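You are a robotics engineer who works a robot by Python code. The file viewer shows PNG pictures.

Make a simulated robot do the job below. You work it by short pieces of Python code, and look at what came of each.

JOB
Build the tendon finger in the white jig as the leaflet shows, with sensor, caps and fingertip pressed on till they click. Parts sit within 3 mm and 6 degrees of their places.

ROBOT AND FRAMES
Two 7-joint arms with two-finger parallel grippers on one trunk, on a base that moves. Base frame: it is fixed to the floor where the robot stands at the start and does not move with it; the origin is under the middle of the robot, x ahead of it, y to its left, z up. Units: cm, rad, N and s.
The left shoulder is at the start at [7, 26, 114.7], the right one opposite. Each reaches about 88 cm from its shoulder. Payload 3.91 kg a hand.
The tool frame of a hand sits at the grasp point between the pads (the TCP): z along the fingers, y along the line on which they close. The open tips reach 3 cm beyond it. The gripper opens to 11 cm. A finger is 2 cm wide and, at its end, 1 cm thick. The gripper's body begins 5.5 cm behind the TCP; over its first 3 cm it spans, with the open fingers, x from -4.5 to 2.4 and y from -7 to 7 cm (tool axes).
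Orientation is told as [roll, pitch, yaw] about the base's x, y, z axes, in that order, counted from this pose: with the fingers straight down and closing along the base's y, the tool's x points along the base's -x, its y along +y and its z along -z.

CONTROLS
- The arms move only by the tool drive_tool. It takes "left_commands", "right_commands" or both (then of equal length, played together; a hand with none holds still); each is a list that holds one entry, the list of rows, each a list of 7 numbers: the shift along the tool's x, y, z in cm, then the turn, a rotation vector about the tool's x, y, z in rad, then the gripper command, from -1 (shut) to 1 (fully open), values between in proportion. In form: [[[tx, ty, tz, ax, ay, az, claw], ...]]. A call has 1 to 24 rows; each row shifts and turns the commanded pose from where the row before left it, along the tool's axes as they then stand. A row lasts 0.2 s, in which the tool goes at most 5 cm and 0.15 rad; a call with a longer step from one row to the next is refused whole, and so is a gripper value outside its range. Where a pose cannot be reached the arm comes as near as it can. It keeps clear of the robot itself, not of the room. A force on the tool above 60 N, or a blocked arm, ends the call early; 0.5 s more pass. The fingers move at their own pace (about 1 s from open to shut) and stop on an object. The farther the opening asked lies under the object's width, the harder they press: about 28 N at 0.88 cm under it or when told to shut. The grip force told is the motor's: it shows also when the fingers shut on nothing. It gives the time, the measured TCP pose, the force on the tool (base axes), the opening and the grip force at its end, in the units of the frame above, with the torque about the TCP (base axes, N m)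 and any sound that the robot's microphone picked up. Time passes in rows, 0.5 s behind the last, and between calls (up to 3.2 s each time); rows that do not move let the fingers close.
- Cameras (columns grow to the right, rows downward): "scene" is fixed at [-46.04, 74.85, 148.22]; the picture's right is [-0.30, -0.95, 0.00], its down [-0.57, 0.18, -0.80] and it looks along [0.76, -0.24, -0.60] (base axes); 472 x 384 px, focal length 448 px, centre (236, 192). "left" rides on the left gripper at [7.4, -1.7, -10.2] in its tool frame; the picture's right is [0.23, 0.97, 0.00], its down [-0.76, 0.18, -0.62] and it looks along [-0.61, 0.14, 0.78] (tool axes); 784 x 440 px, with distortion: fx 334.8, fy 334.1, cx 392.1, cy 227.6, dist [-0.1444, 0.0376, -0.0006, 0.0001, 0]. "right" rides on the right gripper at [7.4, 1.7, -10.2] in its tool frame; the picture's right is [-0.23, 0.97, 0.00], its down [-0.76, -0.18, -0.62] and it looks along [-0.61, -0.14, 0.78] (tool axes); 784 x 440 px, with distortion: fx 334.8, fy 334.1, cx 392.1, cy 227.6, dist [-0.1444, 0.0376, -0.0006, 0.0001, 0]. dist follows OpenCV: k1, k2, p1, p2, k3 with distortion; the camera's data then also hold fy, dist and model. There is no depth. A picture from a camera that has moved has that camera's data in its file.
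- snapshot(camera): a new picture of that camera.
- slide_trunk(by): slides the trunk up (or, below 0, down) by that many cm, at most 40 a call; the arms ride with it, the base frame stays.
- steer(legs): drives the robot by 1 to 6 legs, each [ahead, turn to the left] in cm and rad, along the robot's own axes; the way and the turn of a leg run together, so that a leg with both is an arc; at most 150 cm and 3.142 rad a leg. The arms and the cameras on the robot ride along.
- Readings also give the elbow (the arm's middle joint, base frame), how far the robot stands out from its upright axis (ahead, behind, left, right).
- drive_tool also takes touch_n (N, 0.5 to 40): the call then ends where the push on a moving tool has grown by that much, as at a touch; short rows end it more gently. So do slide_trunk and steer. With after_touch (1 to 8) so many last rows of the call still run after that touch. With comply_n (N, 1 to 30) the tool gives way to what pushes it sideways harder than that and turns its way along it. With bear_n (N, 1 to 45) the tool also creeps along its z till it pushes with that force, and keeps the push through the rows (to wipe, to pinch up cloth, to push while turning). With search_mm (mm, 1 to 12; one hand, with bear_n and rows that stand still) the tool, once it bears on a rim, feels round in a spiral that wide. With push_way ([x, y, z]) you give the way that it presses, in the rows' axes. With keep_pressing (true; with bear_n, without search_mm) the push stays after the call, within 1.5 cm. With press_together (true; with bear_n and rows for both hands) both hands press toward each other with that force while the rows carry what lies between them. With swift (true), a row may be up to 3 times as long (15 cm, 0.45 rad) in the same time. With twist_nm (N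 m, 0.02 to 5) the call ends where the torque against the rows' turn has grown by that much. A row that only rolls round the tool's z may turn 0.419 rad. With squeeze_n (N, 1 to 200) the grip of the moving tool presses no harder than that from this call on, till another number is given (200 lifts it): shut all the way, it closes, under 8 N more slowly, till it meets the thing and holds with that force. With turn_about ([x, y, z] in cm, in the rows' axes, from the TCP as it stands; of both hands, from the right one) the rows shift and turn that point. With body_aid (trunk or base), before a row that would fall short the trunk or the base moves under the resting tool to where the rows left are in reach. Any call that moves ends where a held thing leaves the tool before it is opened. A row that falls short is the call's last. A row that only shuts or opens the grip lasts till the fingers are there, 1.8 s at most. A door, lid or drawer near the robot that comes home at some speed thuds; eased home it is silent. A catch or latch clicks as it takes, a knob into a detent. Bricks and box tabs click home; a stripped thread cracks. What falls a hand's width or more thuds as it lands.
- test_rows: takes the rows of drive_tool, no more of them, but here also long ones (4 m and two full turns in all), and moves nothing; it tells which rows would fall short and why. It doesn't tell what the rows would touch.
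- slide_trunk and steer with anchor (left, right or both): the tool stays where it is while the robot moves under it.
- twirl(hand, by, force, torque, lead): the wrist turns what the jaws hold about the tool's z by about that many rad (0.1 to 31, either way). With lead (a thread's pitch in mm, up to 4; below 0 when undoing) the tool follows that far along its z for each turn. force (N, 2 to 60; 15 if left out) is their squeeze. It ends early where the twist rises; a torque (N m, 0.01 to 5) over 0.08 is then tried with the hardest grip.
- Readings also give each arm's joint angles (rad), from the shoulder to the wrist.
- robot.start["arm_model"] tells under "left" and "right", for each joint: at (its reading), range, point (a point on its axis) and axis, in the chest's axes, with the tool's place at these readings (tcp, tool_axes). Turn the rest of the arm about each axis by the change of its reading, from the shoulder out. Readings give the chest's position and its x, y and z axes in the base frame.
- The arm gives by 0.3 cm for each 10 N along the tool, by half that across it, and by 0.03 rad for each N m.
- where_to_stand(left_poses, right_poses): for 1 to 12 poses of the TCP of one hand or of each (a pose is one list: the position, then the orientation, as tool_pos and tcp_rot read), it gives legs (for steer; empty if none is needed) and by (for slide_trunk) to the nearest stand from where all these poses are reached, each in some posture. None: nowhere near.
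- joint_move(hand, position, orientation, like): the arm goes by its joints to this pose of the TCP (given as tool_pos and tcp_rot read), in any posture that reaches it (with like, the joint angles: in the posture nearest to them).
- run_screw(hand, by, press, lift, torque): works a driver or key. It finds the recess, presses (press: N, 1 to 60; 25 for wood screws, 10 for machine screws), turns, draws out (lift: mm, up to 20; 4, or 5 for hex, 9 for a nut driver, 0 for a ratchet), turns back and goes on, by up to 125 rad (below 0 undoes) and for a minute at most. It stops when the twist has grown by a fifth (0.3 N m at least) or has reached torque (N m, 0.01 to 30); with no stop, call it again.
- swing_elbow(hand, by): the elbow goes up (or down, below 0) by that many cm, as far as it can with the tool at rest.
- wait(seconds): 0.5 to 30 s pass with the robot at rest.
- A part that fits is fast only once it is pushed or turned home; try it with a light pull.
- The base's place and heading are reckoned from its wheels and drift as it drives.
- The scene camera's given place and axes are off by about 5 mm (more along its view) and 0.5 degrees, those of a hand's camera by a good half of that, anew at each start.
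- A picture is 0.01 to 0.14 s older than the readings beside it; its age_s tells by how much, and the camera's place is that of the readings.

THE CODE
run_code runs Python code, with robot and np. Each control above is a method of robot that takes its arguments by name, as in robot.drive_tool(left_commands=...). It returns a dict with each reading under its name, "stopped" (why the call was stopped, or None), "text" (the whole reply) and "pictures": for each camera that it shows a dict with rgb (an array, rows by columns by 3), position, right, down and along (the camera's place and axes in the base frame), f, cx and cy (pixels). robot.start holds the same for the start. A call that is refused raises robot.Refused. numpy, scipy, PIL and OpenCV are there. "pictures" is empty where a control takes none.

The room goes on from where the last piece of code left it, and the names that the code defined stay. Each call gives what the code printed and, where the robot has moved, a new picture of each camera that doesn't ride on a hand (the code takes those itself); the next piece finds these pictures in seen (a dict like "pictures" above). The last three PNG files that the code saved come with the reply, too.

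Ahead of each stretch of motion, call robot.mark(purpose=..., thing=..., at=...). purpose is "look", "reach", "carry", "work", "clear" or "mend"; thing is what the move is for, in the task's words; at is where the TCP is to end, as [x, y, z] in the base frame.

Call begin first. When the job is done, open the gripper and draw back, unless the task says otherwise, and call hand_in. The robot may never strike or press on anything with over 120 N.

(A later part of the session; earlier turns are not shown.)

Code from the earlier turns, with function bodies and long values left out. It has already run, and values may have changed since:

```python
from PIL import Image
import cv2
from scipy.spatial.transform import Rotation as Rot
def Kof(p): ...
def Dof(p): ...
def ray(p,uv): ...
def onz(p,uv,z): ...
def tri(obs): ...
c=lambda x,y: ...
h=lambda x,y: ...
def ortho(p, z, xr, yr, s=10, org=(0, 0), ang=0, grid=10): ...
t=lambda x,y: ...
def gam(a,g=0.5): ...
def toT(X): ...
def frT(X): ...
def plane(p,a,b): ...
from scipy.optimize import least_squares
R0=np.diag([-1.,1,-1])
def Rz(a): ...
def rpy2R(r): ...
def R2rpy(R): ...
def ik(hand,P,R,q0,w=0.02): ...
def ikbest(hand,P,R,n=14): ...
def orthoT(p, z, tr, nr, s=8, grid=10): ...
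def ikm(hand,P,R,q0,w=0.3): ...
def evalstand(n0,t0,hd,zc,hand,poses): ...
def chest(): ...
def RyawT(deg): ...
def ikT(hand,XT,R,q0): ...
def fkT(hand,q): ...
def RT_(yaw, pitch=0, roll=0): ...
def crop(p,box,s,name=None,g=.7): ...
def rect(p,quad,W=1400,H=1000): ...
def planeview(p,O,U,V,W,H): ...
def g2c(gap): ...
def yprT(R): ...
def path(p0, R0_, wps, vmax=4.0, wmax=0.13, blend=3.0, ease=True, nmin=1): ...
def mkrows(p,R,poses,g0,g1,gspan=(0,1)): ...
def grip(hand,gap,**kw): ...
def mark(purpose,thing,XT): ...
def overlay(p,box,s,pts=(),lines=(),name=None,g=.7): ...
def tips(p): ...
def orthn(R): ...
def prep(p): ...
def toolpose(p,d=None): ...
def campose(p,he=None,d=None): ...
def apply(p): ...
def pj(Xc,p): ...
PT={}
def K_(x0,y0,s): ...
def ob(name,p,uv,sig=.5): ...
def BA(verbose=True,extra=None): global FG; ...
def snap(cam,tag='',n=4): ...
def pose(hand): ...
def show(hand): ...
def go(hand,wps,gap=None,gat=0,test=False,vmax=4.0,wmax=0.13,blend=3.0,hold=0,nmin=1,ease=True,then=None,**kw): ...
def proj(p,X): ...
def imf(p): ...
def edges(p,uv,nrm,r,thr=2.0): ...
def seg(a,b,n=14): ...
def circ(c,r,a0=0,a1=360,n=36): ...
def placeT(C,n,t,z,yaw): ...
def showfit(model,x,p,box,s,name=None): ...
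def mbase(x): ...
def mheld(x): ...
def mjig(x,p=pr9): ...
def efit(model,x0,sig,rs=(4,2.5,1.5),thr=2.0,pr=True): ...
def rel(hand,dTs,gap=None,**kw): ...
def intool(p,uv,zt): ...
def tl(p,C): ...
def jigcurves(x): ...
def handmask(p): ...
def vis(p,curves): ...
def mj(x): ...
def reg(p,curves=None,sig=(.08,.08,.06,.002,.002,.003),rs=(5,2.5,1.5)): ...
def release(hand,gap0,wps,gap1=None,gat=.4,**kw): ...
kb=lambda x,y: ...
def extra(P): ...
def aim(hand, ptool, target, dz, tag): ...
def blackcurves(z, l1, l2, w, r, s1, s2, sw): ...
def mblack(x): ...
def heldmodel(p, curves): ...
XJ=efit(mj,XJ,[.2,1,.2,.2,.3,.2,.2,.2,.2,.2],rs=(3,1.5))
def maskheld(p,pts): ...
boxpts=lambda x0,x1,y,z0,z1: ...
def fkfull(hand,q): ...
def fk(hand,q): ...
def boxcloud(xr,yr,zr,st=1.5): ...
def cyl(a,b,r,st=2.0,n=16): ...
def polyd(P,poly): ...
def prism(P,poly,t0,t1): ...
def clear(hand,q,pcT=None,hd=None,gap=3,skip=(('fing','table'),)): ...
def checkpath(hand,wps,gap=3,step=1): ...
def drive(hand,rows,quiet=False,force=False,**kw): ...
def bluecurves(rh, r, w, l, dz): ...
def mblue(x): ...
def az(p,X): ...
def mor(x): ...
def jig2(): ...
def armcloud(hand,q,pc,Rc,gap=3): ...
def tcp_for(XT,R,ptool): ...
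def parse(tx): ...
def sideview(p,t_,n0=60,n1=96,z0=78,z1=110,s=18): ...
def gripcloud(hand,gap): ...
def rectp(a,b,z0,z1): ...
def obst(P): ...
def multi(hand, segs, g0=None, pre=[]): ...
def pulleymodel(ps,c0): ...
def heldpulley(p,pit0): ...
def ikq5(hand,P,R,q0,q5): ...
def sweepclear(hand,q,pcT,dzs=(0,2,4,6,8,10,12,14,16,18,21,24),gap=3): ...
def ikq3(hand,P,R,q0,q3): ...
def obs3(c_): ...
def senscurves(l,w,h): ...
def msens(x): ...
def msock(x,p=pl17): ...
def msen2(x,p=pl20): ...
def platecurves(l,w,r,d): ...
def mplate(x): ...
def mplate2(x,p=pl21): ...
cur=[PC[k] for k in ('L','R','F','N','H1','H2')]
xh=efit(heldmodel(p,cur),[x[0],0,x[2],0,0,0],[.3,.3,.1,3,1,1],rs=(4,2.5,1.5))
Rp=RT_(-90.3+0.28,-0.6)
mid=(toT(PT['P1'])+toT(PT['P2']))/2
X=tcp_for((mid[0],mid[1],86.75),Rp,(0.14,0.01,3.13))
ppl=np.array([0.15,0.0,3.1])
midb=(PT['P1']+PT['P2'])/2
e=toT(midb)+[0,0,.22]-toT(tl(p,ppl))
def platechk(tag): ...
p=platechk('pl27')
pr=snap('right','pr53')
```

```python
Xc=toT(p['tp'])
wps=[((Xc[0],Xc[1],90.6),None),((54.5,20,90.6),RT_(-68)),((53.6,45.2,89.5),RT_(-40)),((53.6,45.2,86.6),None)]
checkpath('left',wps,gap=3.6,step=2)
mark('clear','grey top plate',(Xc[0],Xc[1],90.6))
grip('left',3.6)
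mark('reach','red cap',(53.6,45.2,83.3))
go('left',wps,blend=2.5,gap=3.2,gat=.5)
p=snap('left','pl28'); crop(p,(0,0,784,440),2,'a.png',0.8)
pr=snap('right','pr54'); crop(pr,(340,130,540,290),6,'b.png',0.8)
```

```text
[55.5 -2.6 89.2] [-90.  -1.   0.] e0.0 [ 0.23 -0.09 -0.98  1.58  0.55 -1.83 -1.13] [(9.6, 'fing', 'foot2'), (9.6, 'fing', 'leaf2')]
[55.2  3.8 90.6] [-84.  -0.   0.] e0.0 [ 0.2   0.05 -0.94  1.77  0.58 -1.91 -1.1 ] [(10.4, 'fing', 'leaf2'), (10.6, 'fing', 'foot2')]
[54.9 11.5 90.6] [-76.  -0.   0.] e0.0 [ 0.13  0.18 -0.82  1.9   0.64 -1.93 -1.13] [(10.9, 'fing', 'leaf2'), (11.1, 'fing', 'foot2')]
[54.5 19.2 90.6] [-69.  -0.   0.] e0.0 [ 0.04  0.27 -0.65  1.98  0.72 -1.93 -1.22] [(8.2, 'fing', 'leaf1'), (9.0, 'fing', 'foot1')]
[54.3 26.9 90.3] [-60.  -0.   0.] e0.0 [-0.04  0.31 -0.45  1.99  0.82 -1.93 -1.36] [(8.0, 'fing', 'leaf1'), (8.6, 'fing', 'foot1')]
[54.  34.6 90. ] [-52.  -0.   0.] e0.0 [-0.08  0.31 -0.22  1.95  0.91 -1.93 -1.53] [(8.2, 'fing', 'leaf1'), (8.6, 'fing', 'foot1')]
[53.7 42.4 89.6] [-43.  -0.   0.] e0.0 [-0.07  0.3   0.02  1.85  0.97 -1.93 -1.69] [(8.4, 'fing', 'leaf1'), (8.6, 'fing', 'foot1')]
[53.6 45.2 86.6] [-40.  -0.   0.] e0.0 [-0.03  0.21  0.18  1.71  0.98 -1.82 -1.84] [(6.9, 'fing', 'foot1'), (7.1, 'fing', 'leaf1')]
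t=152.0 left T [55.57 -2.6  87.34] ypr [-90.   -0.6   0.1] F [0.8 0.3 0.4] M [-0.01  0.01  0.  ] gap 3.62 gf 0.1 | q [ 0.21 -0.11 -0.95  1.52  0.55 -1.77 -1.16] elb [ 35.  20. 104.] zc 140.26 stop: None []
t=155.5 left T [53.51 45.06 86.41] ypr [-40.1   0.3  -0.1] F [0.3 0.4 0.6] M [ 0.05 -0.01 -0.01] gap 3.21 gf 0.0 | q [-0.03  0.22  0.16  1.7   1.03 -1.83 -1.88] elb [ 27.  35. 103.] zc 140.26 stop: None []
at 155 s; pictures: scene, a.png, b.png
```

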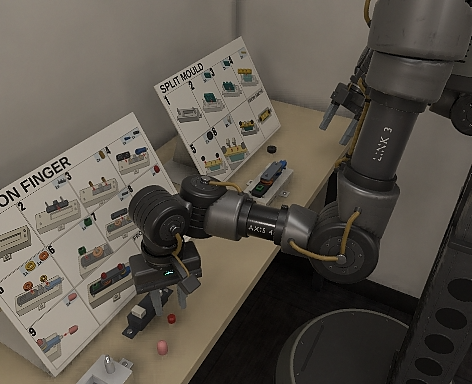

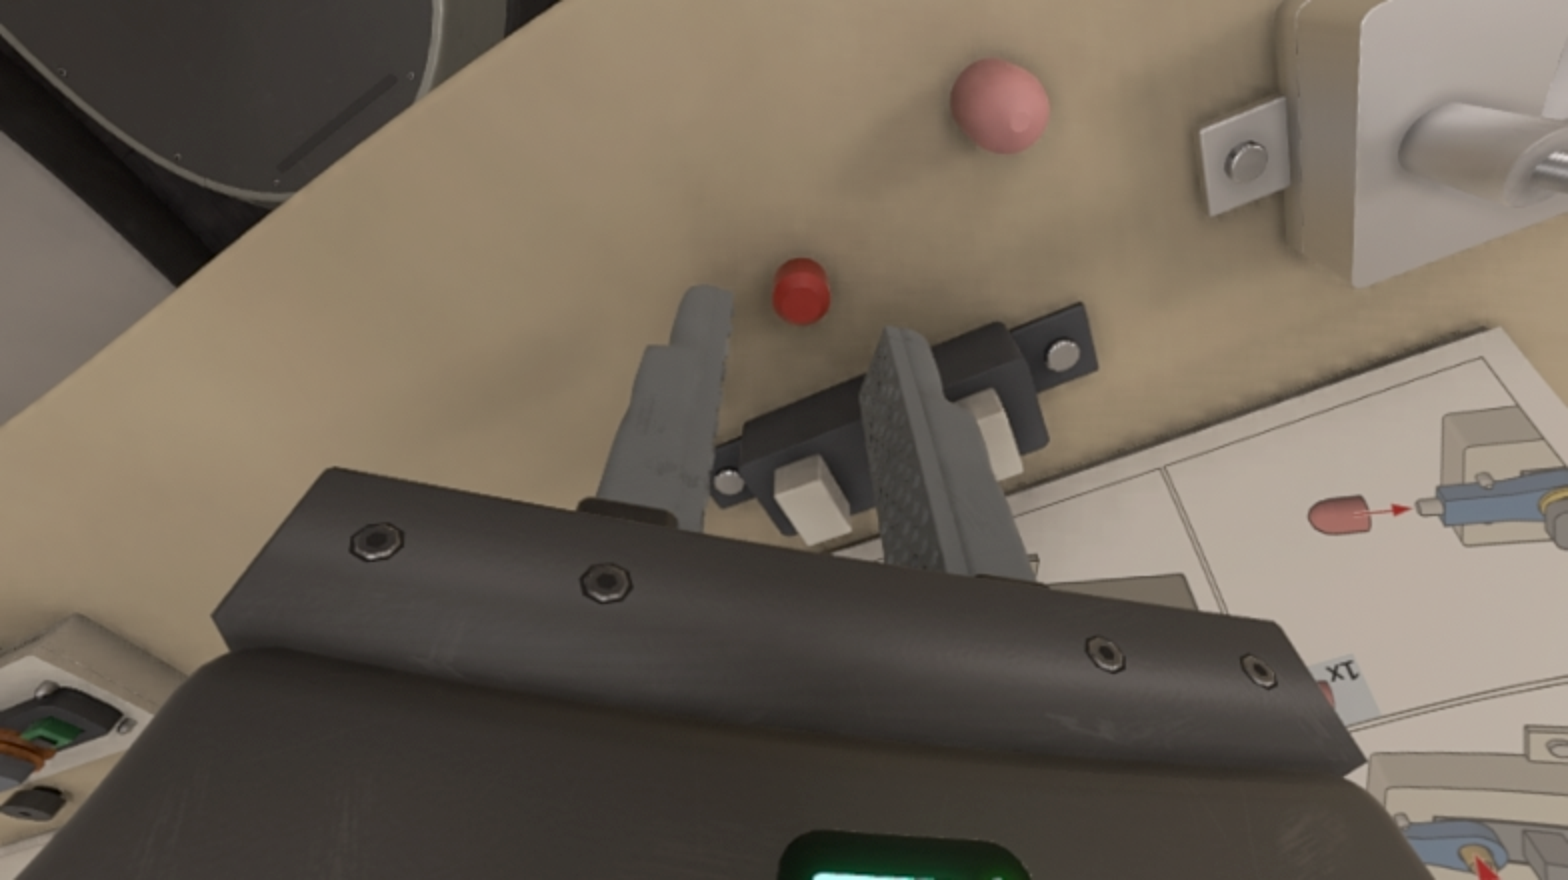

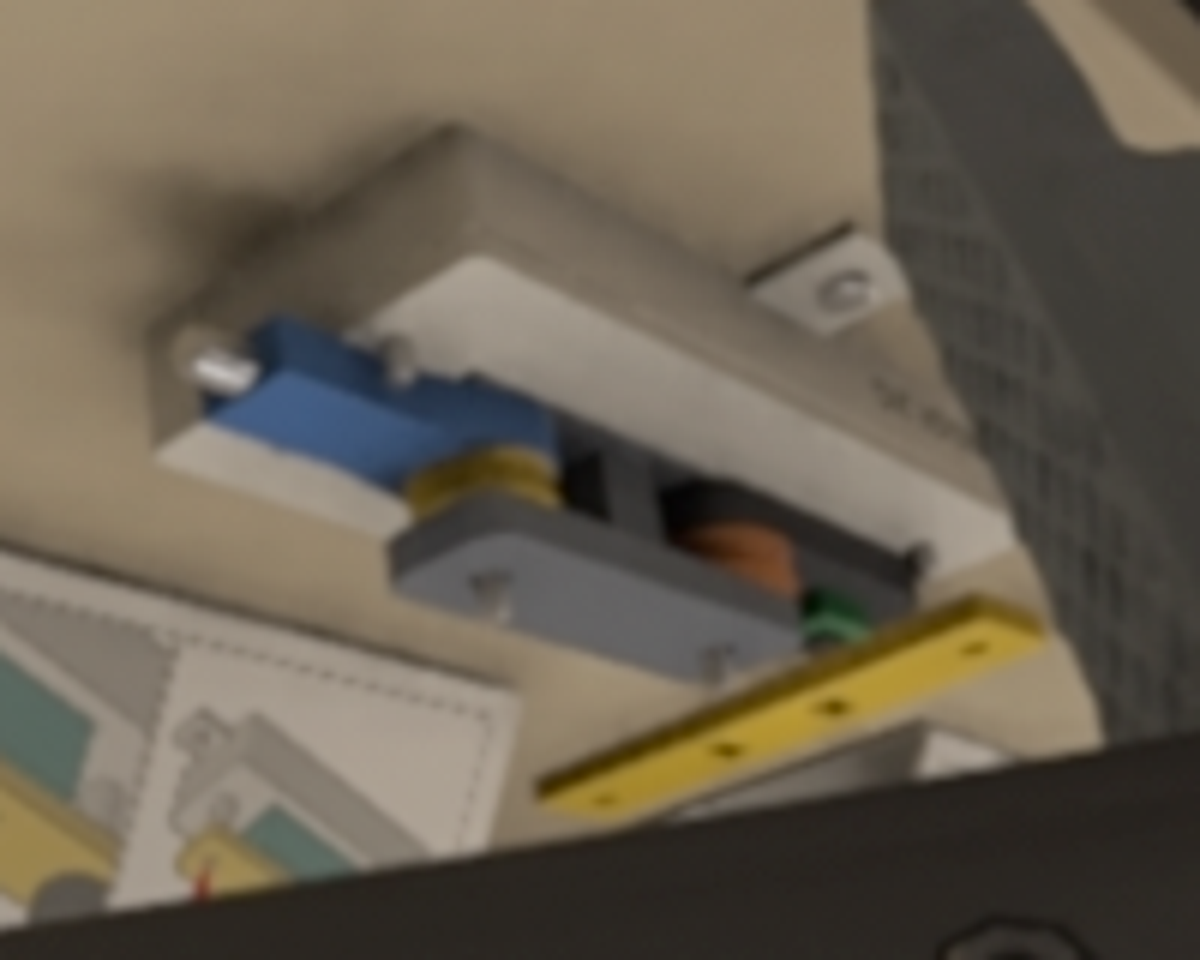

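```python
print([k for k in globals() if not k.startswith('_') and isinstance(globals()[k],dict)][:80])
from scipy import ndimage as ndi
from scipy.spatial import ConvexHull
def redness(p):
    a=p['rgb'].astype(float); return a[...,0]-a[...,1]
def radial_contour(p,uv0,rmax,n=72,feat=None,rmin=3):
    f=redness(p) if feat is None else feat
    out=[]
    for a in np.linspace(0,2*np.pi,n,endpoint=False):
        r=np.arange(rmin,rmax,.25); u=uv0[0]+r*np.cos(a); v=uv0[1]+r*np.sin(a)
        s=ndi.map_coordinates(f,[v,u],order=1); g=-ndi.gaussian_filter1d(s,3,order=1)
        i=int(np.argmax(g)); lo,hi=max(0,i-6),min(len(r),i+7); w=np.clip(g[lo:hi],0,None); rr=(w*r[lo:hi]).sum()/w.sum()
        out.append((uv0[0]+rr*np.cos(a),uv0[1]+rr*np.sin(a)))
    return np.array(out)
def revolve(prof,n=48):
    a=np.linspace(0,2*np.pi,n,endpoint=False)
    return np.concatenate([np.c_[r*np.cos(a),r*np.sin(a),np.full(n,z)] for r,z in prof])
def hulld(p,X,uv):
    h=ConvexHull(proj(p,X)); return (uv@h.equations[:,:2].T+h.equations[:,2]).max(1)
def drawsil(p,box,s,X,uv=None,name=None,lines=()):
    im=overlay(p,box,s,lines=lines,g=.8); q=proj(p,X); q=q[ConvexHull(q).vertices]
    cv2.polylines(im,[(((q+.5-np.array(box[:2]))*s)*16).astype(np.int32)],True,(0,255,0),1,cv2.LINE_AA,4)
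    if uv is not None:
        for u in (uv+.5-np.array(box[:2]))*s: cv2.circle(im,(int(u[0]),int(u[1])),1,(0,0,255),-1)
    if name: Image.fromarray(im).save(name)
    return im
pl28=p
uvc=radial_contour(p,(400.5,145.5),24)
capm=lambda r,h,c:revolve([(r-.03,0),(r,.03),(r,h-c),(r-c,h)])
f=lambda x:np.r_[hulld(p,placeT(capm(x[2],x[3],.15),x[0],x[1],80,0),uvc)]
s=least_squares(f,[53.6,45.2,.7,1.2],loss='soft_l1',f_scale=.3); print(s.x,np.abs(s.fun).mean()); xc=s.x
a=drawsil(p,(375,120,425,170),12,placeT(capm(xc[2],xc[3],.15),xc[0],xc[1],80,0),uvc,lines=[placeT(circ((0,0,xc[3]),xc[2]-.15),xc[0],xc[1],80,0)])
b=crop(p,(375,120,425,170),12,g=.8); c=crop(p,(470,22,530,82),10,g=.8)
Image.fromarray(np.hstack([a,b,c])).save('a.png')
```

```text
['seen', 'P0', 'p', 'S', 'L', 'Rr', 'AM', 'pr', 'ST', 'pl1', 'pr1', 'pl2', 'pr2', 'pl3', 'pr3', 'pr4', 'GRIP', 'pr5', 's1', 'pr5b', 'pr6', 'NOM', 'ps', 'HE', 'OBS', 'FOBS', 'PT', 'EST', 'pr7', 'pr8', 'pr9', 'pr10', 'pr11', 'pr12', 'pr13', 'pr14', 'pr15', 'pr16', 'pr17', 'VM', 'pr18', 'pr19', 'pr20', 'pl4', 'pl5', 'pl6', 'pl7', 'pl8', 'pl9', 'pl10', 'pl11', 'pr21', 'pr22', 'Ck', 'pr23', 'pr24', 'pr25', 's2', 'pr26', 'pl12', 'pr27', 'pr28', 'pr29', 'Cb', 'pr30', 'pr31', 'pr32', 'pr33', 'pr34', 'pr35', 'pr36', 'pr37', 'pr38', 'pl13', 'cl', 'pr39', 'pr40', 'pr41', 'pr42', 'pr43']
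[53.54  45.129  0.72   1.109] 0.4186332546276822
at 155 s; pictures: a.png
```

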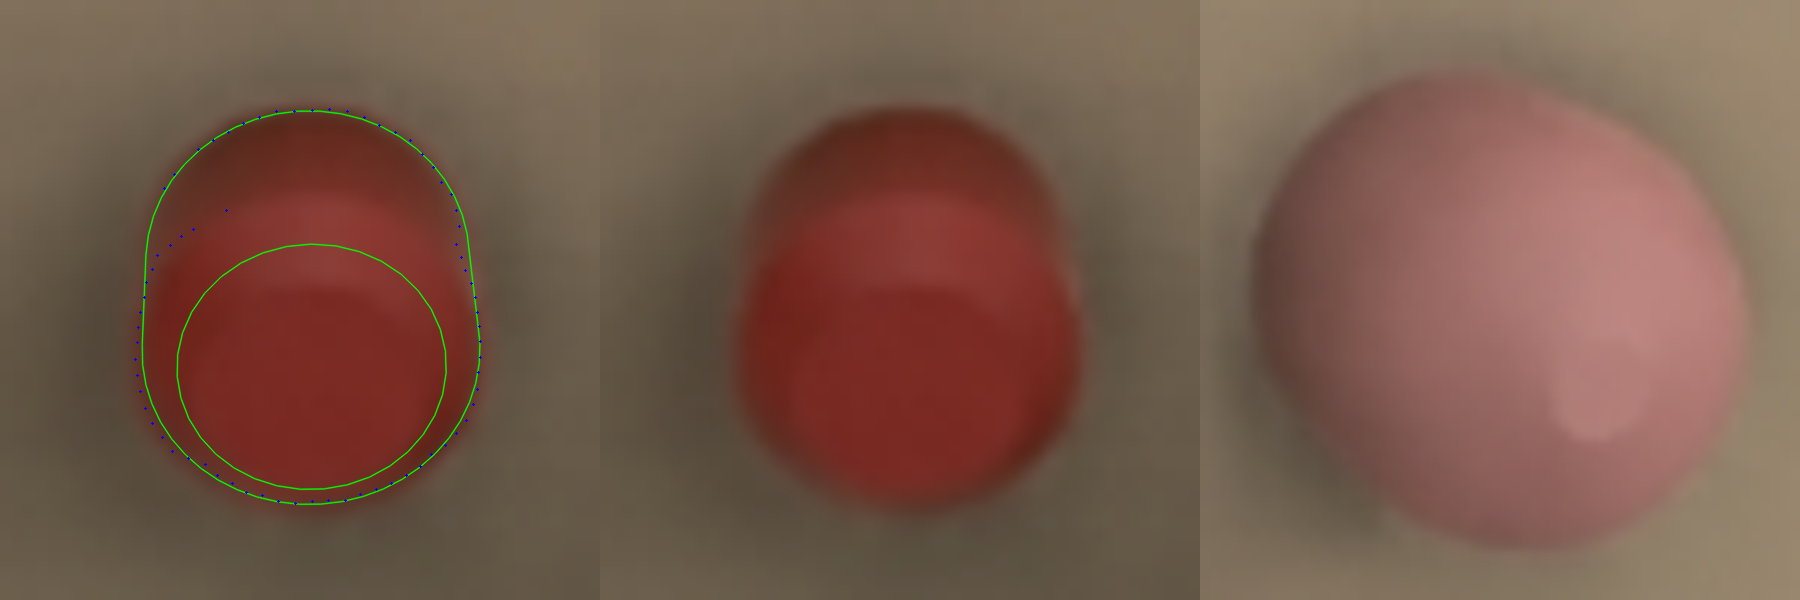

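```python
go('left',[((53.47,45.16,83.22),RT_(-40,.2))],vmax=1.4,touch_n=6)
p=snap('left','pl29'); pl29=p; print(toT(p['tp']),yprT(p['tR']))
def green(p): return -np.log(p['rgb'][...,1].astype(float)+8)
def ratio(p):
    a=p['rgb'].astype(float); return (a[...,0]-a[...,1])/(a[...,0]+a[...,1]+10)
capP=lambda r=.75,h1=.95,h=1.25,r2=.5:revolve([(r-.02,0),(r,.02),(r,h1),(r2,h)])
u0=proj(p,frT((53.54,45.13,80.6)))[0]
uv2=radial_contour(p,u0,28,feat=ratio(p),rmin=10); uv1=radial_contour(pl28,(400.5,145.5),24,feat=ratio(pl28),rmin=8)
f=lambda x:np.r_[hulld(p,placeT(capP(x[2],x[3],x[4]),x[0],x[1],80,0),uv2),hulld(pl28,placeT(capP(x[2],x[3],x[4]),x[5],x[6],80,0),uv1),(x[4]-x[3]-.3)*3]
s=least_squares(f,[53.6,45.2,.75,.95,1.25,53.6,45.2],loss='soft_l1',f_scale=.3); print(s.x,np.abs(s.fun).mean()); xc=s.x
u0=u0.astype(int); box=(u0[0]-60,u0[1]-45,u0[0]+60,u0[1]+45)
drawsil(p,box,10,placeT(capP(*xc[2:5]),xc[0],xc[1],80,0),uv2,'a.png',lines=[placeT(circ((0,0,xc[4]),.5),xc[0],xc[1],80,0)])
print('in tool',p['tR'].T@(frT((xc[0],xc[1],80))-p['tp']))
```

```text
t=157.2 left T [53.56 45.33 83.07] ypr [-40.1   0.2  -0. ] F [0.8 0.2 0. ] M [-0.03 -0.01  0.  ] gap 3.21 gf 0.1 | q [ 0.02  0.1   0.3   1.58  1.   -1.68 -2.  ] elb [ 29.  31. 103.] zc 140.26 stop: None []
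[53.564 45.33  83.07 ] [-40.125   0.232  -0.003]
[53.563 45.192  0.714  1.029  1.329 53.533 45.128] 0.34944585679472084
in tool [-0.076 -0.106  3.07 ]
at 157 s; pictures: scene, a.png
```

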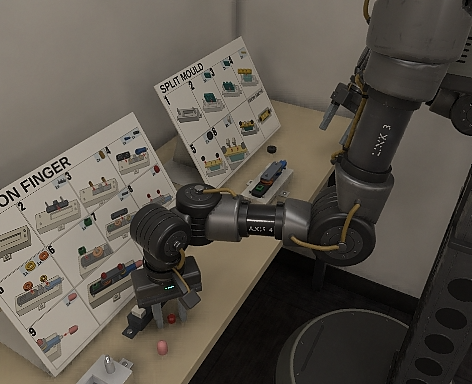

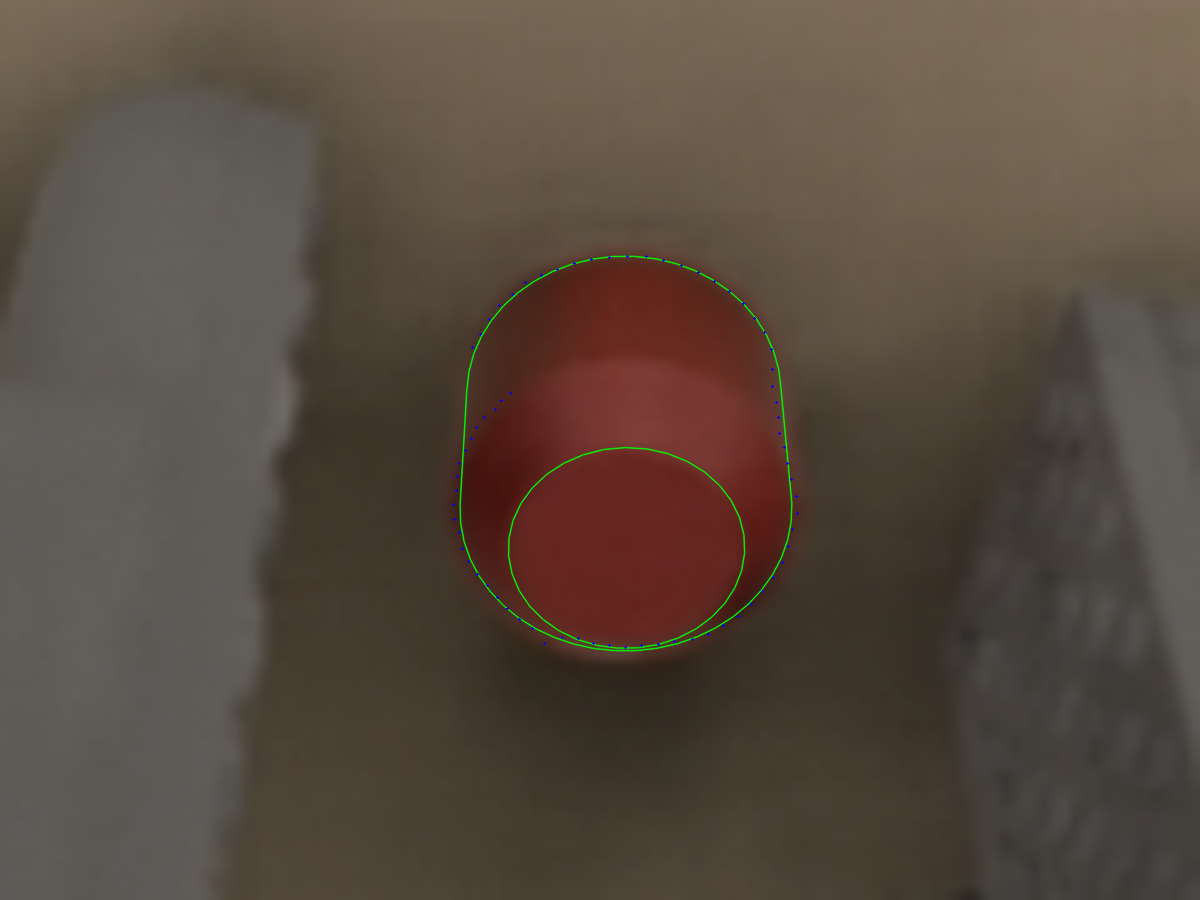

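```python
drive('left',[[-.05,-.1,-.17,0,0,0,g2c(2.4)],[0,0,0,0,0,0,g2c(0.5)]])
p=snap('left','pl30'); pl30=p; print(toT(p['tp']),yprT(p['tR']))
def capcurves(r=.73,h1=.92,h=1.32,r2=.5,ac=np.pi-0.22):
    arc=lambda r,z,a0,a1,n:np.c_[r*np.cos(np.linspace(a0,a1,n)),r*np.sin(np.linspace(a0,a1,n)),np.full(n,z)]
    return [arc(r,0,ac-1.,ac+1.,14),arc(r,h1,ac-1,ac+1,14),arc(r2,h,ac-1,ac+1,10),arc(r,h1,ac+np.pi-1,ac+np.pi+1,14)]
# shape from the two pictures on the table
def m(x):
    cc=capcurves(x[2],x[3],x[4],x[5],ac=np.pi+.22)
    return [(pl29,placeT(C,x[0],x[1],80,-40)) for C in cc]+[(pl28,placeT(C,x[6],x[7],80,-40)) for C in cc]
xs=efit(m,[53.563,45.192,.73,.92,1.32,.5,53.533,45.128],[.1,.1,.05,.1,.1,.05,.1,.1],rs=(3,2,1.5),thr=1.0)
CC=capcurves(*xs[2:6],ac=np.pi+.22)
zb=toT(p['tp'])[2]-80
xcap=efit(heldmodel(p,CC),[0,0,zb,0,0,0],[.2,.2,.02,.1,1,1],rs=(4,2.5,1.5),thr=1.0)
a=showfit(m,xs,pl29,box,7); b=showfit(heldmodel(p,CC),xcap,p,box,7); Image.fromarray(np.hstack([a,b])).save('a.png')
```

```text
t=157.8 left T [53.51 45.19 83.38] ypr [-40.2   0.2   0.1] F [ 0.4 -0.1 -0.1] M [ 0.01 -0.01 -0.04] gap 1.38 gf 26.1 | q [ 0.01  0.11  0.28  1.6   1.   -1.7  -1.99] elb [ 29.  31. 103.] zc 140.26 stop: None []
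[53.507 45.187 83.38 ] [-40.193   0.214   0.069]
fit [53.602 45.165  0.749  0.945  1.278  0.494 53.559 45.115] n 103/104 med 0.12 px
fit [-0.107 -0.012  3.374 -0.    -0.025 -0.14 ] n 43/52 med 0.20 px
at 158 s; pictures: scene, a.png
```

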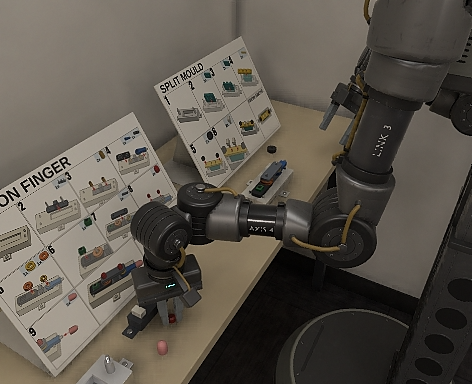

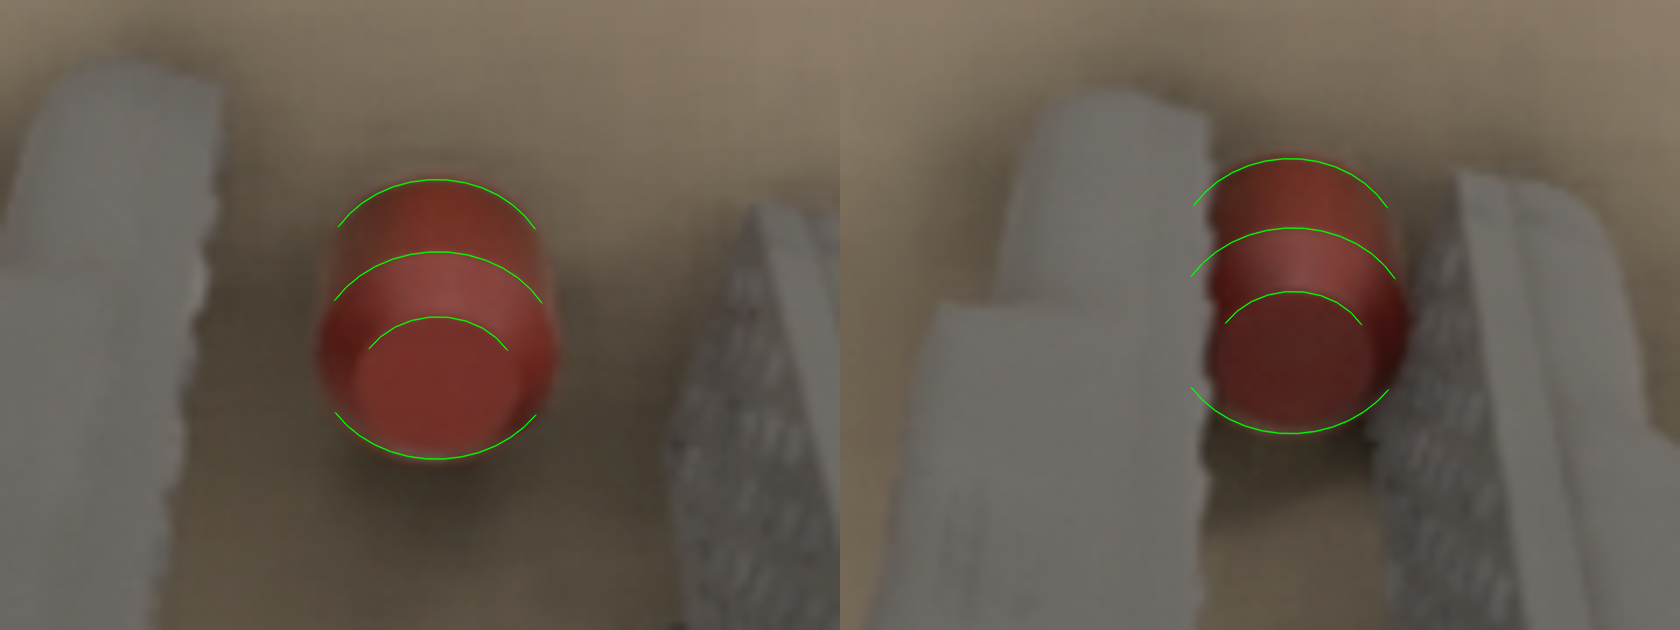

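```python
pcap=xcap[:3].copy()
Rp=RT_(-88,0.2)
P2T=toT(PT['P2'])
X=tcp_for(P2T+[0,0,1.8],Rp,pcap); print(X)
wps=[((53.3,45.1,90.3),None),((54.3,20,90.9),RT_(-66,.2)),(X,Rp)]
checkpath('left',wps,gap=1.5,step=3)
mark('carry','red cap',(X[0],X[1],88.2))
go('left',wps,blend=2.5)
p=snap('left','pl31'); pl31=p; maskheld(p,boxpts(-.9,.7,.8,2.0,3.4)); reg(p)
x2=efit(heldmodel(p,CC),xcap,[.2,.2,.02,.1,1,1],rs=(2.5,1.5),thr=1.0)
print('to go',toT(PT['P2'])-toT(tl(p,pcap)))
pinc=lambda k:placeT(circ((0,0,0),.2),*toT(PT[k]),0)
overlay(p,(330,0,500,210),6,lines=[pinc('P1'),pinc('P2')]+[placeT(C,mid[0],mid[1],84.85,-90.3) for C in cur[:4]],name='a.png')
pr=snap('right','pr55'); crop(pr,(340,130,540,290),6,'b.png',0.8)
```

```text
[55.604 -5.211 90.884]
[53.4 45.2 85.3] [-40.   0.   0.] e0.0 [-0.02  0.17  0.21  1.67  1.01 -1.78 -1.91] [(7.2, 'fing', 'foot1'), (7.3, 'fing', 'leaf1')]
[53.6 38.7 90.5] [-47.   0.   0.] e0.0 [-0.09  0.3  -0.08  1.94  0.9  -1.95 -1.57] [(9.5, 'fing', 'leaf1'), (9.8, 'fing', 'foot1')]
[54.  27.2 90.7] [-59.   0.   0.] e0.0 [-0.05  0.3  -0.41  2.02  0.76 -1.94 -1.31] [(9.2, 'fing', 'leaf1'), (9.6, 'fing', 'foot1')]
[54.5 15.8 90.9] [-70.   0.   0.] e0.0 [ 0.07  0.22 -0.7   1.97  0.63 -1.94 -1.11] [(10.5, 'fing', 'leaf1'), (10.8, 'fing', 'foot1')]
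[55.1  4.3 90.9] [-80.   0.   0.] e0.0 [ 0.19  0.05 -0.9   1.79  0.55 -1.92 -1.02] [(11.6, 'fing', 'leaf2'), (11.7, 'fing', 'foot2')]
[55.6 -5.2 90.9] [-88.   0.   0.] e0.0 [ 0.26 -0.15 -0.98  1.56  0.49 -1.86 -1.03] [(11.2, 'fing', 'leaf2'), (11.4, 'fing', 'foot2')]
Traceback (most recent call last):
  File "code103", line 8, in <module>
    go('left',wps,blend=2.5)
    ~~^^^^^^^^^^^^^^^^^^^^^^
  File "code22", line 34, in go
    return drive(hand,rows,**kw)
  File "code54", line 6, in drive
    if 'every row is in reach' not in tx: raise RuntimeError('not run: '+tx)
                                          ^^^^^^^^^^^^^^^^^^^^^^^^^^^^^^^^^^
RuntimeError: not run: left hand would fall short: row 16 (row 16: the arm would meet the robot's body; short by 1.1 cm and 0.017 rad; another posture of the arm reaches the last pose; with body_aid the robot looks for a place from which the rows are in reach)
at 158 s; pictures: scene
```

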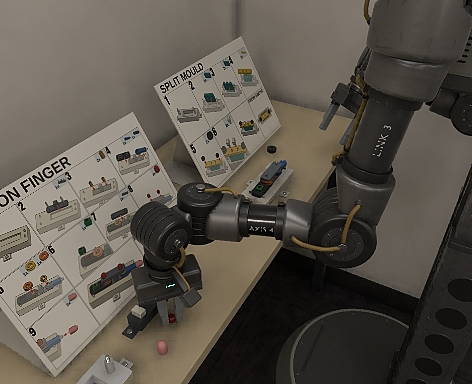

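```python
for k in ('P2','P1'):
  for yw in (-80,-90,-100,-110):
    Rp=RT_(yw,.2); X=tcp_for(toT(PT[k])+[0,0,1.8],Rp,pcap)
    print(k,yw,end=' '); go('left',[((53.3,45.1,90.3),None),((54.3,20,90.9),RT_((yw-40)/2,.2)),(X,Rp),(X-[0,0,3.5],None)],blend=2.5,test=True)
```

```text
P2 -80 17 left hand would fall short: row 16, 17 (row 16: the arm would meet the robot's body; short by 1.5 cm and 0.017 rad; another posture of the arm reaches the last pose; with body_aid the robot looks for a place from which the rows are in reach)
P2 -90 17 left hand would fall short: row 16, 17 (row 16: the arm would meet the robot's body; short by 1.5 cm and 0.017 rad; another posture of the arm reaches the last pose; with body_aid the robot looks for a place from which the rows are in reach)
P2 -100 17 left hand would fall short: row 16, 17 (row 16: the arm would meet the robot's body; short by 1.6 cm and 0.035 rad; another posture of the arm reaches the last pose; with body_aid the robot looks for a place from which the rows are in reach)
P2 -110 17 left hand would fall short: row 16, 17 (row 16: the arm would meet the robot's body; short by 1.7 cm and 0.035 rad; another posture of the arm reaches the last pose; with body_aid the robot looks for a place from which the rows are in reach)
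P1 -80 15 every row is in reach
P1 -90 15 every row is in reach
P1 -100 15 every row is in reach
P1 -110 15 every row is in reach
at 158 s; pictures: scene
```

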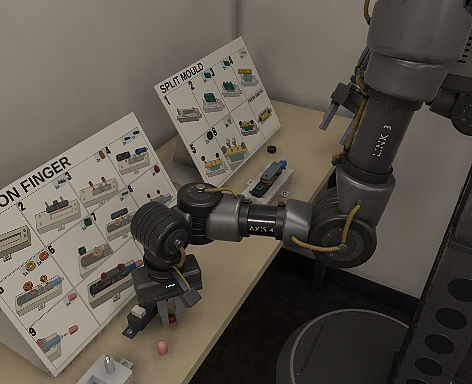

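```python
Rp=RT_(-88,0.2)
X=tcp_for(toT(PT['P1'])+[0,0,1.8],Rp,pcap); print(X)
wps=[((53.3,45.1,90.3),None),((54.3,20,90.9),RT_(-66,.2)),(X,Rp)]
mark('carry','red cap',(X[0],X[1],88.2))
go('left',wps,blend=2.5)
p=snap('left','pl31'); pl31=p; maskheld(p,boxpts(-.9,.7,.8,2.0,3.4)); reg(p)
x2=efit(heldmodel(p,CC),xcap,[.2,.2,.02,.1,1,1],rs=(2.5,1.5),thr=1.0)
print('to go',toT(PT['P1'])-toT(tl(p,pcap)))
pinc=lambda k:placeT(circ((0,0,0),.2),*toT(PT[k]),0)
overlay(p,(310,100,480,260),7,lines=[pinc('P1'),pinc('P2')]+[placeT(C,mid[0],mid[1],84.85,-90.3) for C in cur[:4]],name='a.png')
pr=snap('right','pr55'); crop(pr,(340,130,540,290),6,'b.png',0.8)
```

```text
[55.636  0.749 90.908]
t=161.1 left T [55.74  0.81 90.65] ypr [-87.7   0.2   0.1] F [-0.6 -0.5  0. ] M [-0.02 -0.02  0.02] gap 1.38 gf 26.1 | q [ 0.22 -0.02 -0.93  1.7   0.54 -1.89 -1.12] elb [ 35.  23. 104.] zc 140.27 stop: None []
fit [-0.041 -0.072  0.03   0.001  0.     0.001] n 124/124 med 0.12 px
reg pl31 [55.664  0.791 90.679] [-87.649   0.183   0.089]
fit [-0.075 -0.015  3.378 -0.     0.929 -0.316] n 43/52 med 0.33 px
to go [-0.034 -0.043 -1.571]
at 161 s; pictures: scene, a.png, b.png
```

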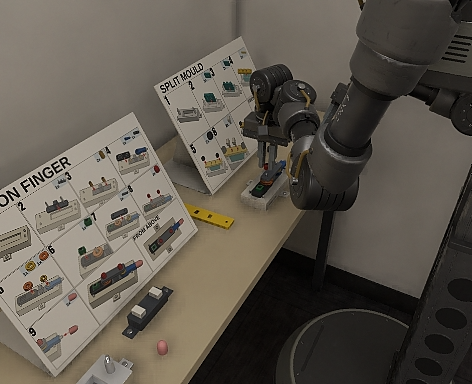

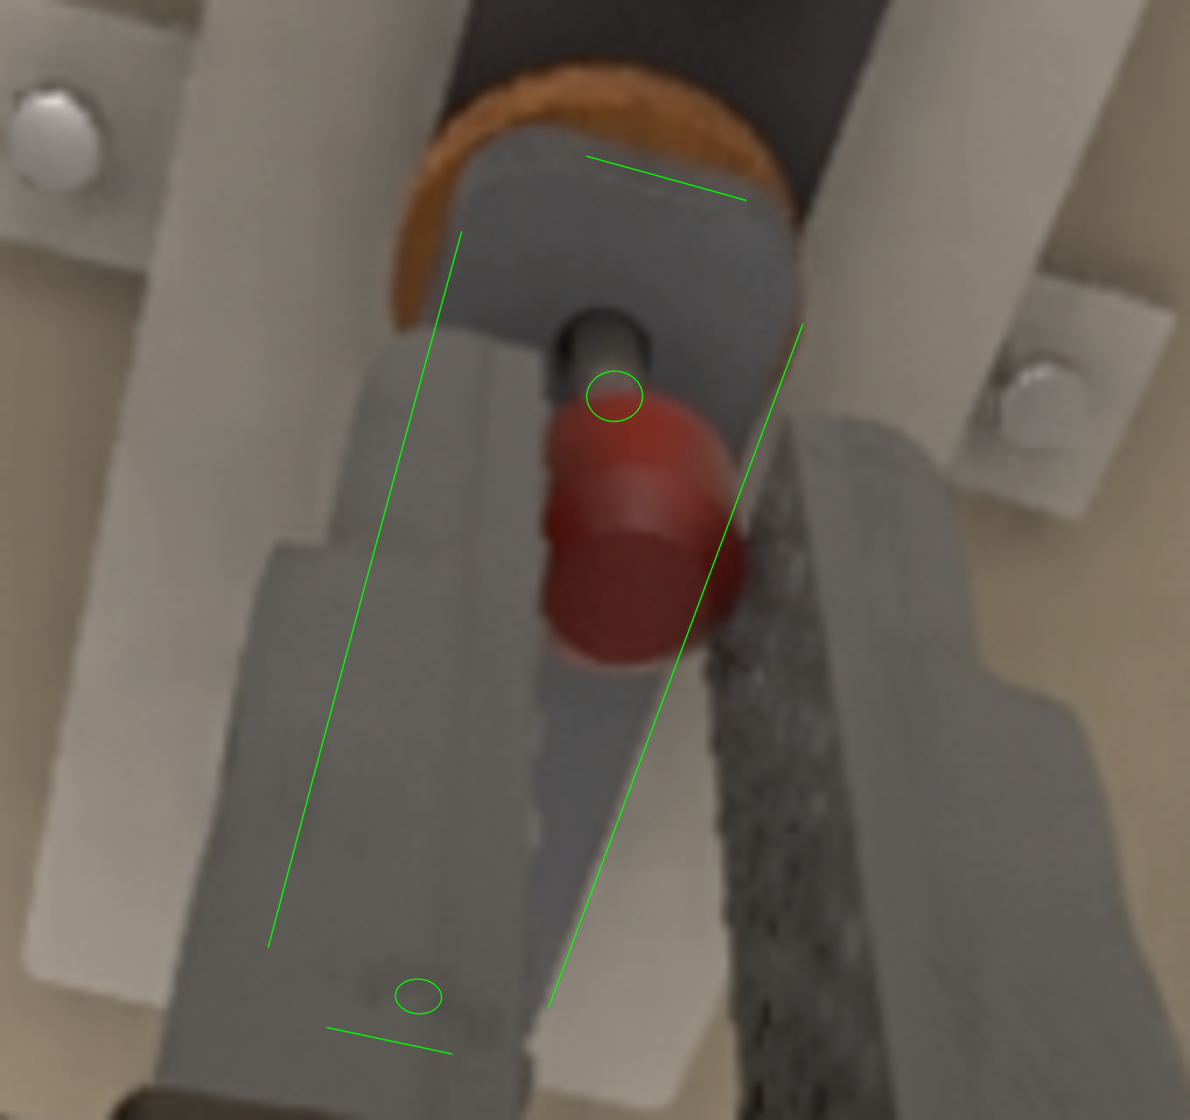

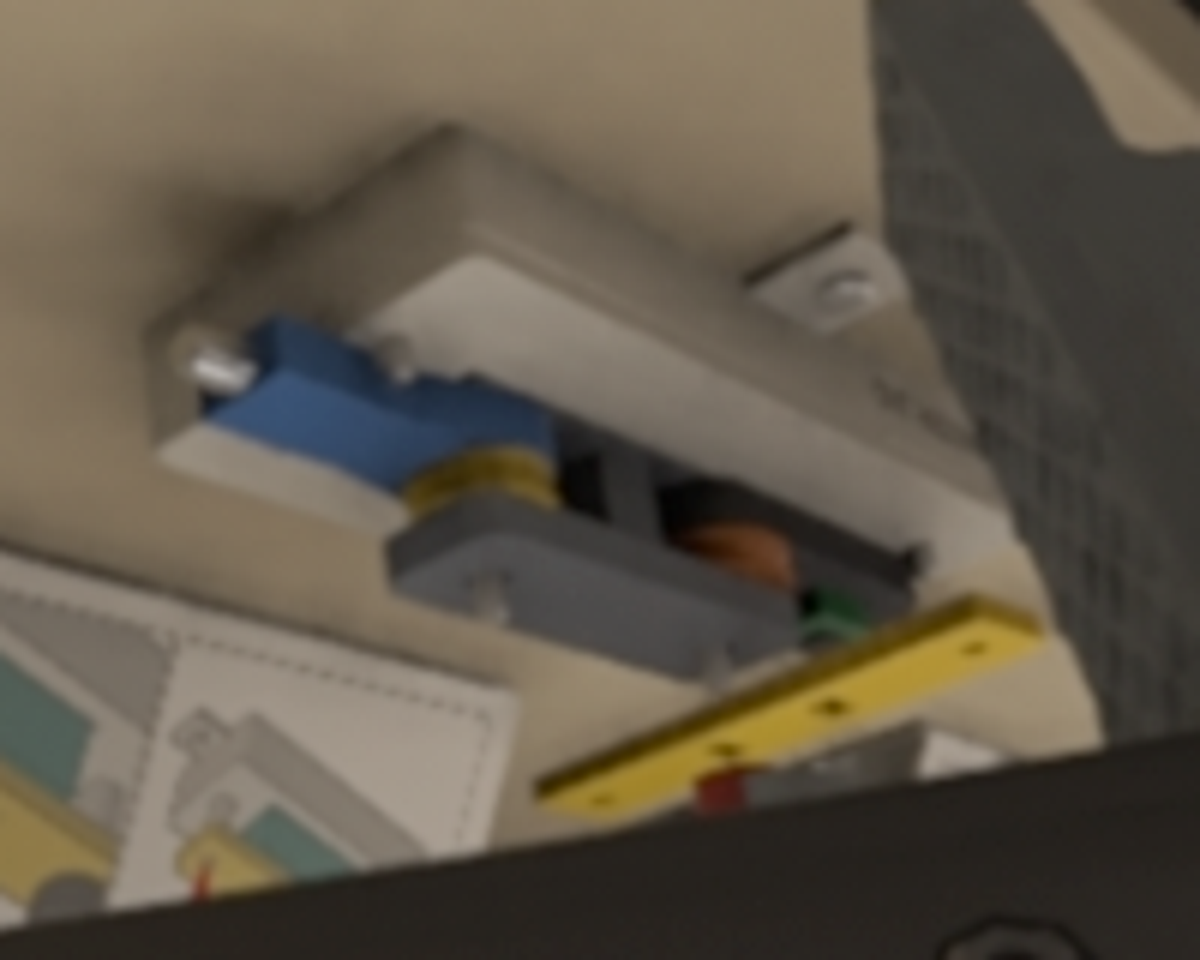

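```python
tg=np.array([55.59,0.59,85.73]); pcap=np.array([-0.1,-0.013,3.375])
e=tg+[0,0,.25]-toT(tl(p,pcap)); print(e)
rel('left',[(e[0]*.8,e[1]*.8,e[2]*.5),(e[0]*.2,e[1]*.2,e[2]*.5)])
def capchk(tag):
    p=snap('left',tag); maskheld(p,boxpts(-.9,.7,.8,2.0,3.4)); reg(p); e=tg-toT(tl(p,pcap)); print('to go',e); return p,e
p,e=capchk('pl32')
crop(p,(310,100,480,260),6,'a.png')
pr=snap('right','pr56'); crop(pr,(400,190,500,280),10,'b.png',0.8)
```

```text
[-0.071 -0.09  -1.324]
t=162.0 left T [55.74  0.6  89.41] ypr [-87.6   0.1   0. ] F [ 0.7 -0.8  0. ] M [ 0.01 -0.01  0.  ] gap 1.38 gf 26.2 | q [ 0.2  -0.04 -0.92  1.66  0.53 -1.85 -1.14] elb [ 35.  22. 104.] zc 140.27 stop: None []
fit [-0.125  0.036  0.015  0.001  0.    -0.001] n 120/120 med 0.11 px
reg pl32 [55.679  0.708 89.423] [-87.684   0.1     0.09 ]
to go [-0.085 -0.012 -0.319]
at 162 s; pictures: scene, a.png, b.png
```

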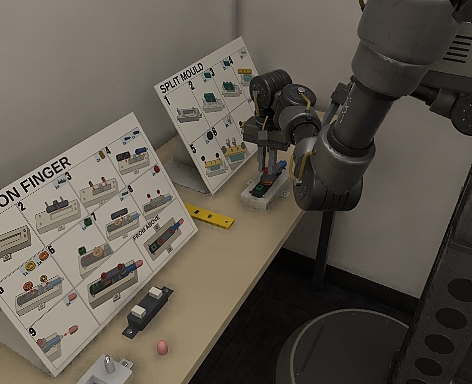

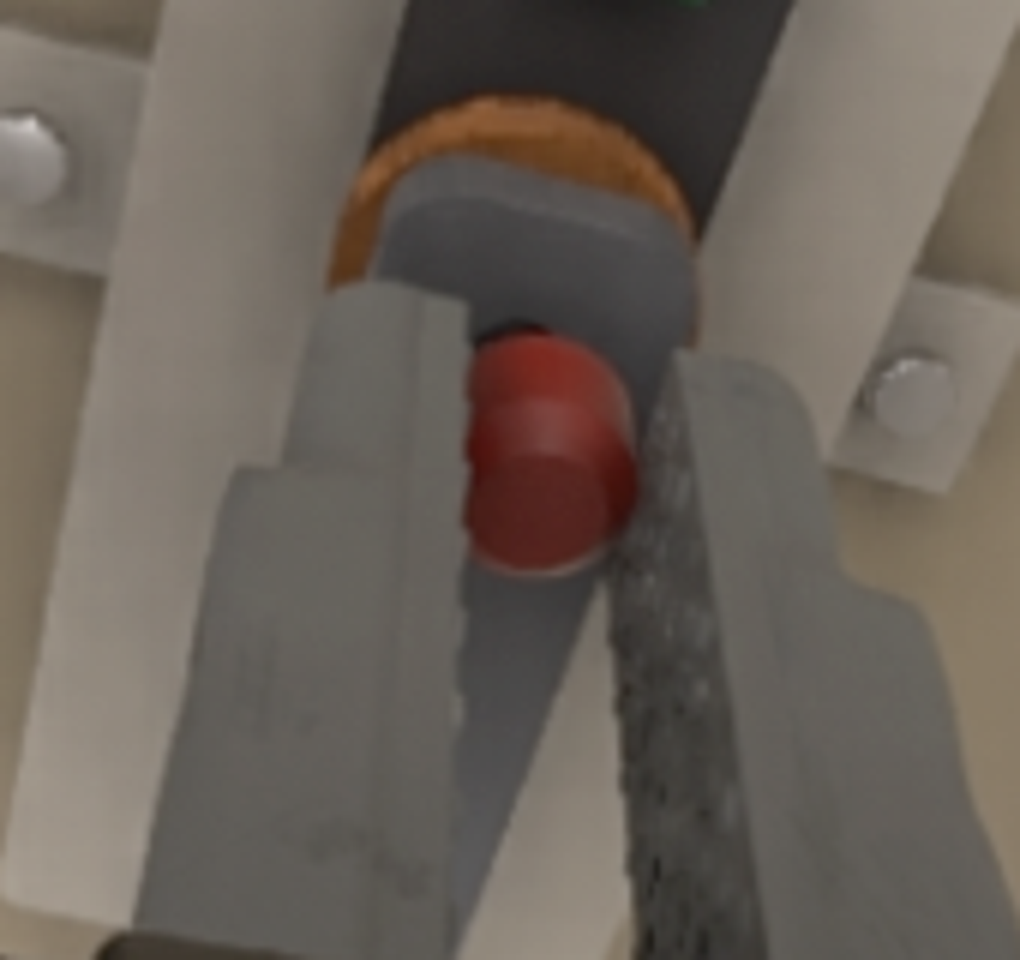

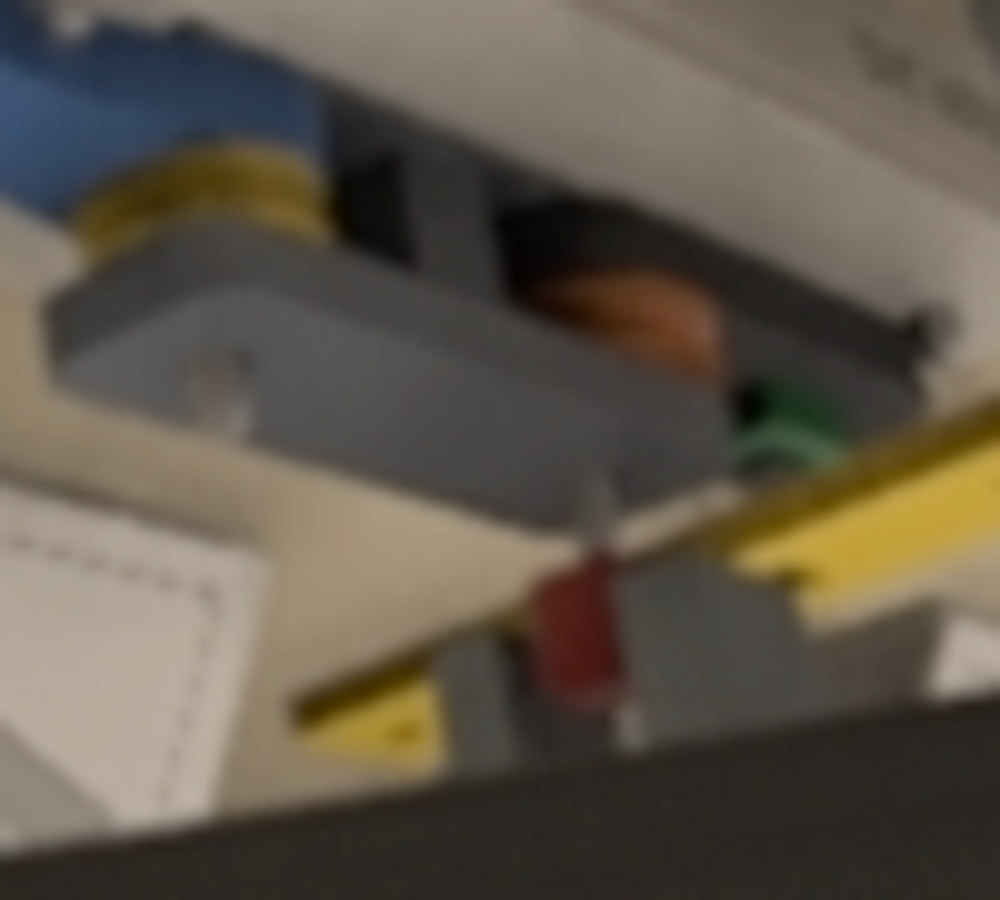

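```python
rel('left',[(-.085,0,-.15),(0,0,-.15),(0,0,-.15),(0,0,-.2),(0,0,-.2),(0,0,-.2),(0,0,-.15),(0,0,-.15)],touch_n=7)
p,e=capchk('pl33')
x2=efit(heldmodel(p,CC),xcap,[.2,.2,.05,.1,3,1],rs=(2.5,1.5),thr=1.0)
crop(p,(310,100,480,260),6,'a.png')
pr=snap('right','pr57'); crop(pr,(400,190,500,280),10,'b.png',0.8)
```

```text
t=164.1 left T [55.64  0.63 88.57] ypr [-87.7   0.1   0. ] F [0.7 0.9 1.9] M [0.04 0.02 0.04] gap 1.38 gf 26.4 | q [ 0.19 -0.04 -0.91  1.64  0.53 -1.82 -1.14] elb [ 34.  22. 103.] zc 140.26 stop: stopped in row 8 (left hand): the force on the tool changed by as much as was asked; the commanded pose now lies on the row's line, as far along as the tool got ["stopped in row 8 (left hand): the force on the tool changed by as much as was asked; the commanded pose now lies on the row's line, as far along as the tool got"]
fit [-0.046  0.014  0.011  0.001 -0.     0.   ] n 112/112 med 0.11 px
reg pl33 [55.614  0.673 88.578] [-87.68    0.078   0.085]
to go [-0.02   0.022  0.527]
fit [-0.077  0.002  3.361 -0.     0.839 -0.294] n 43/52 med 0.32 px
at 164 s; pictures: scene, a.png, b.png
```

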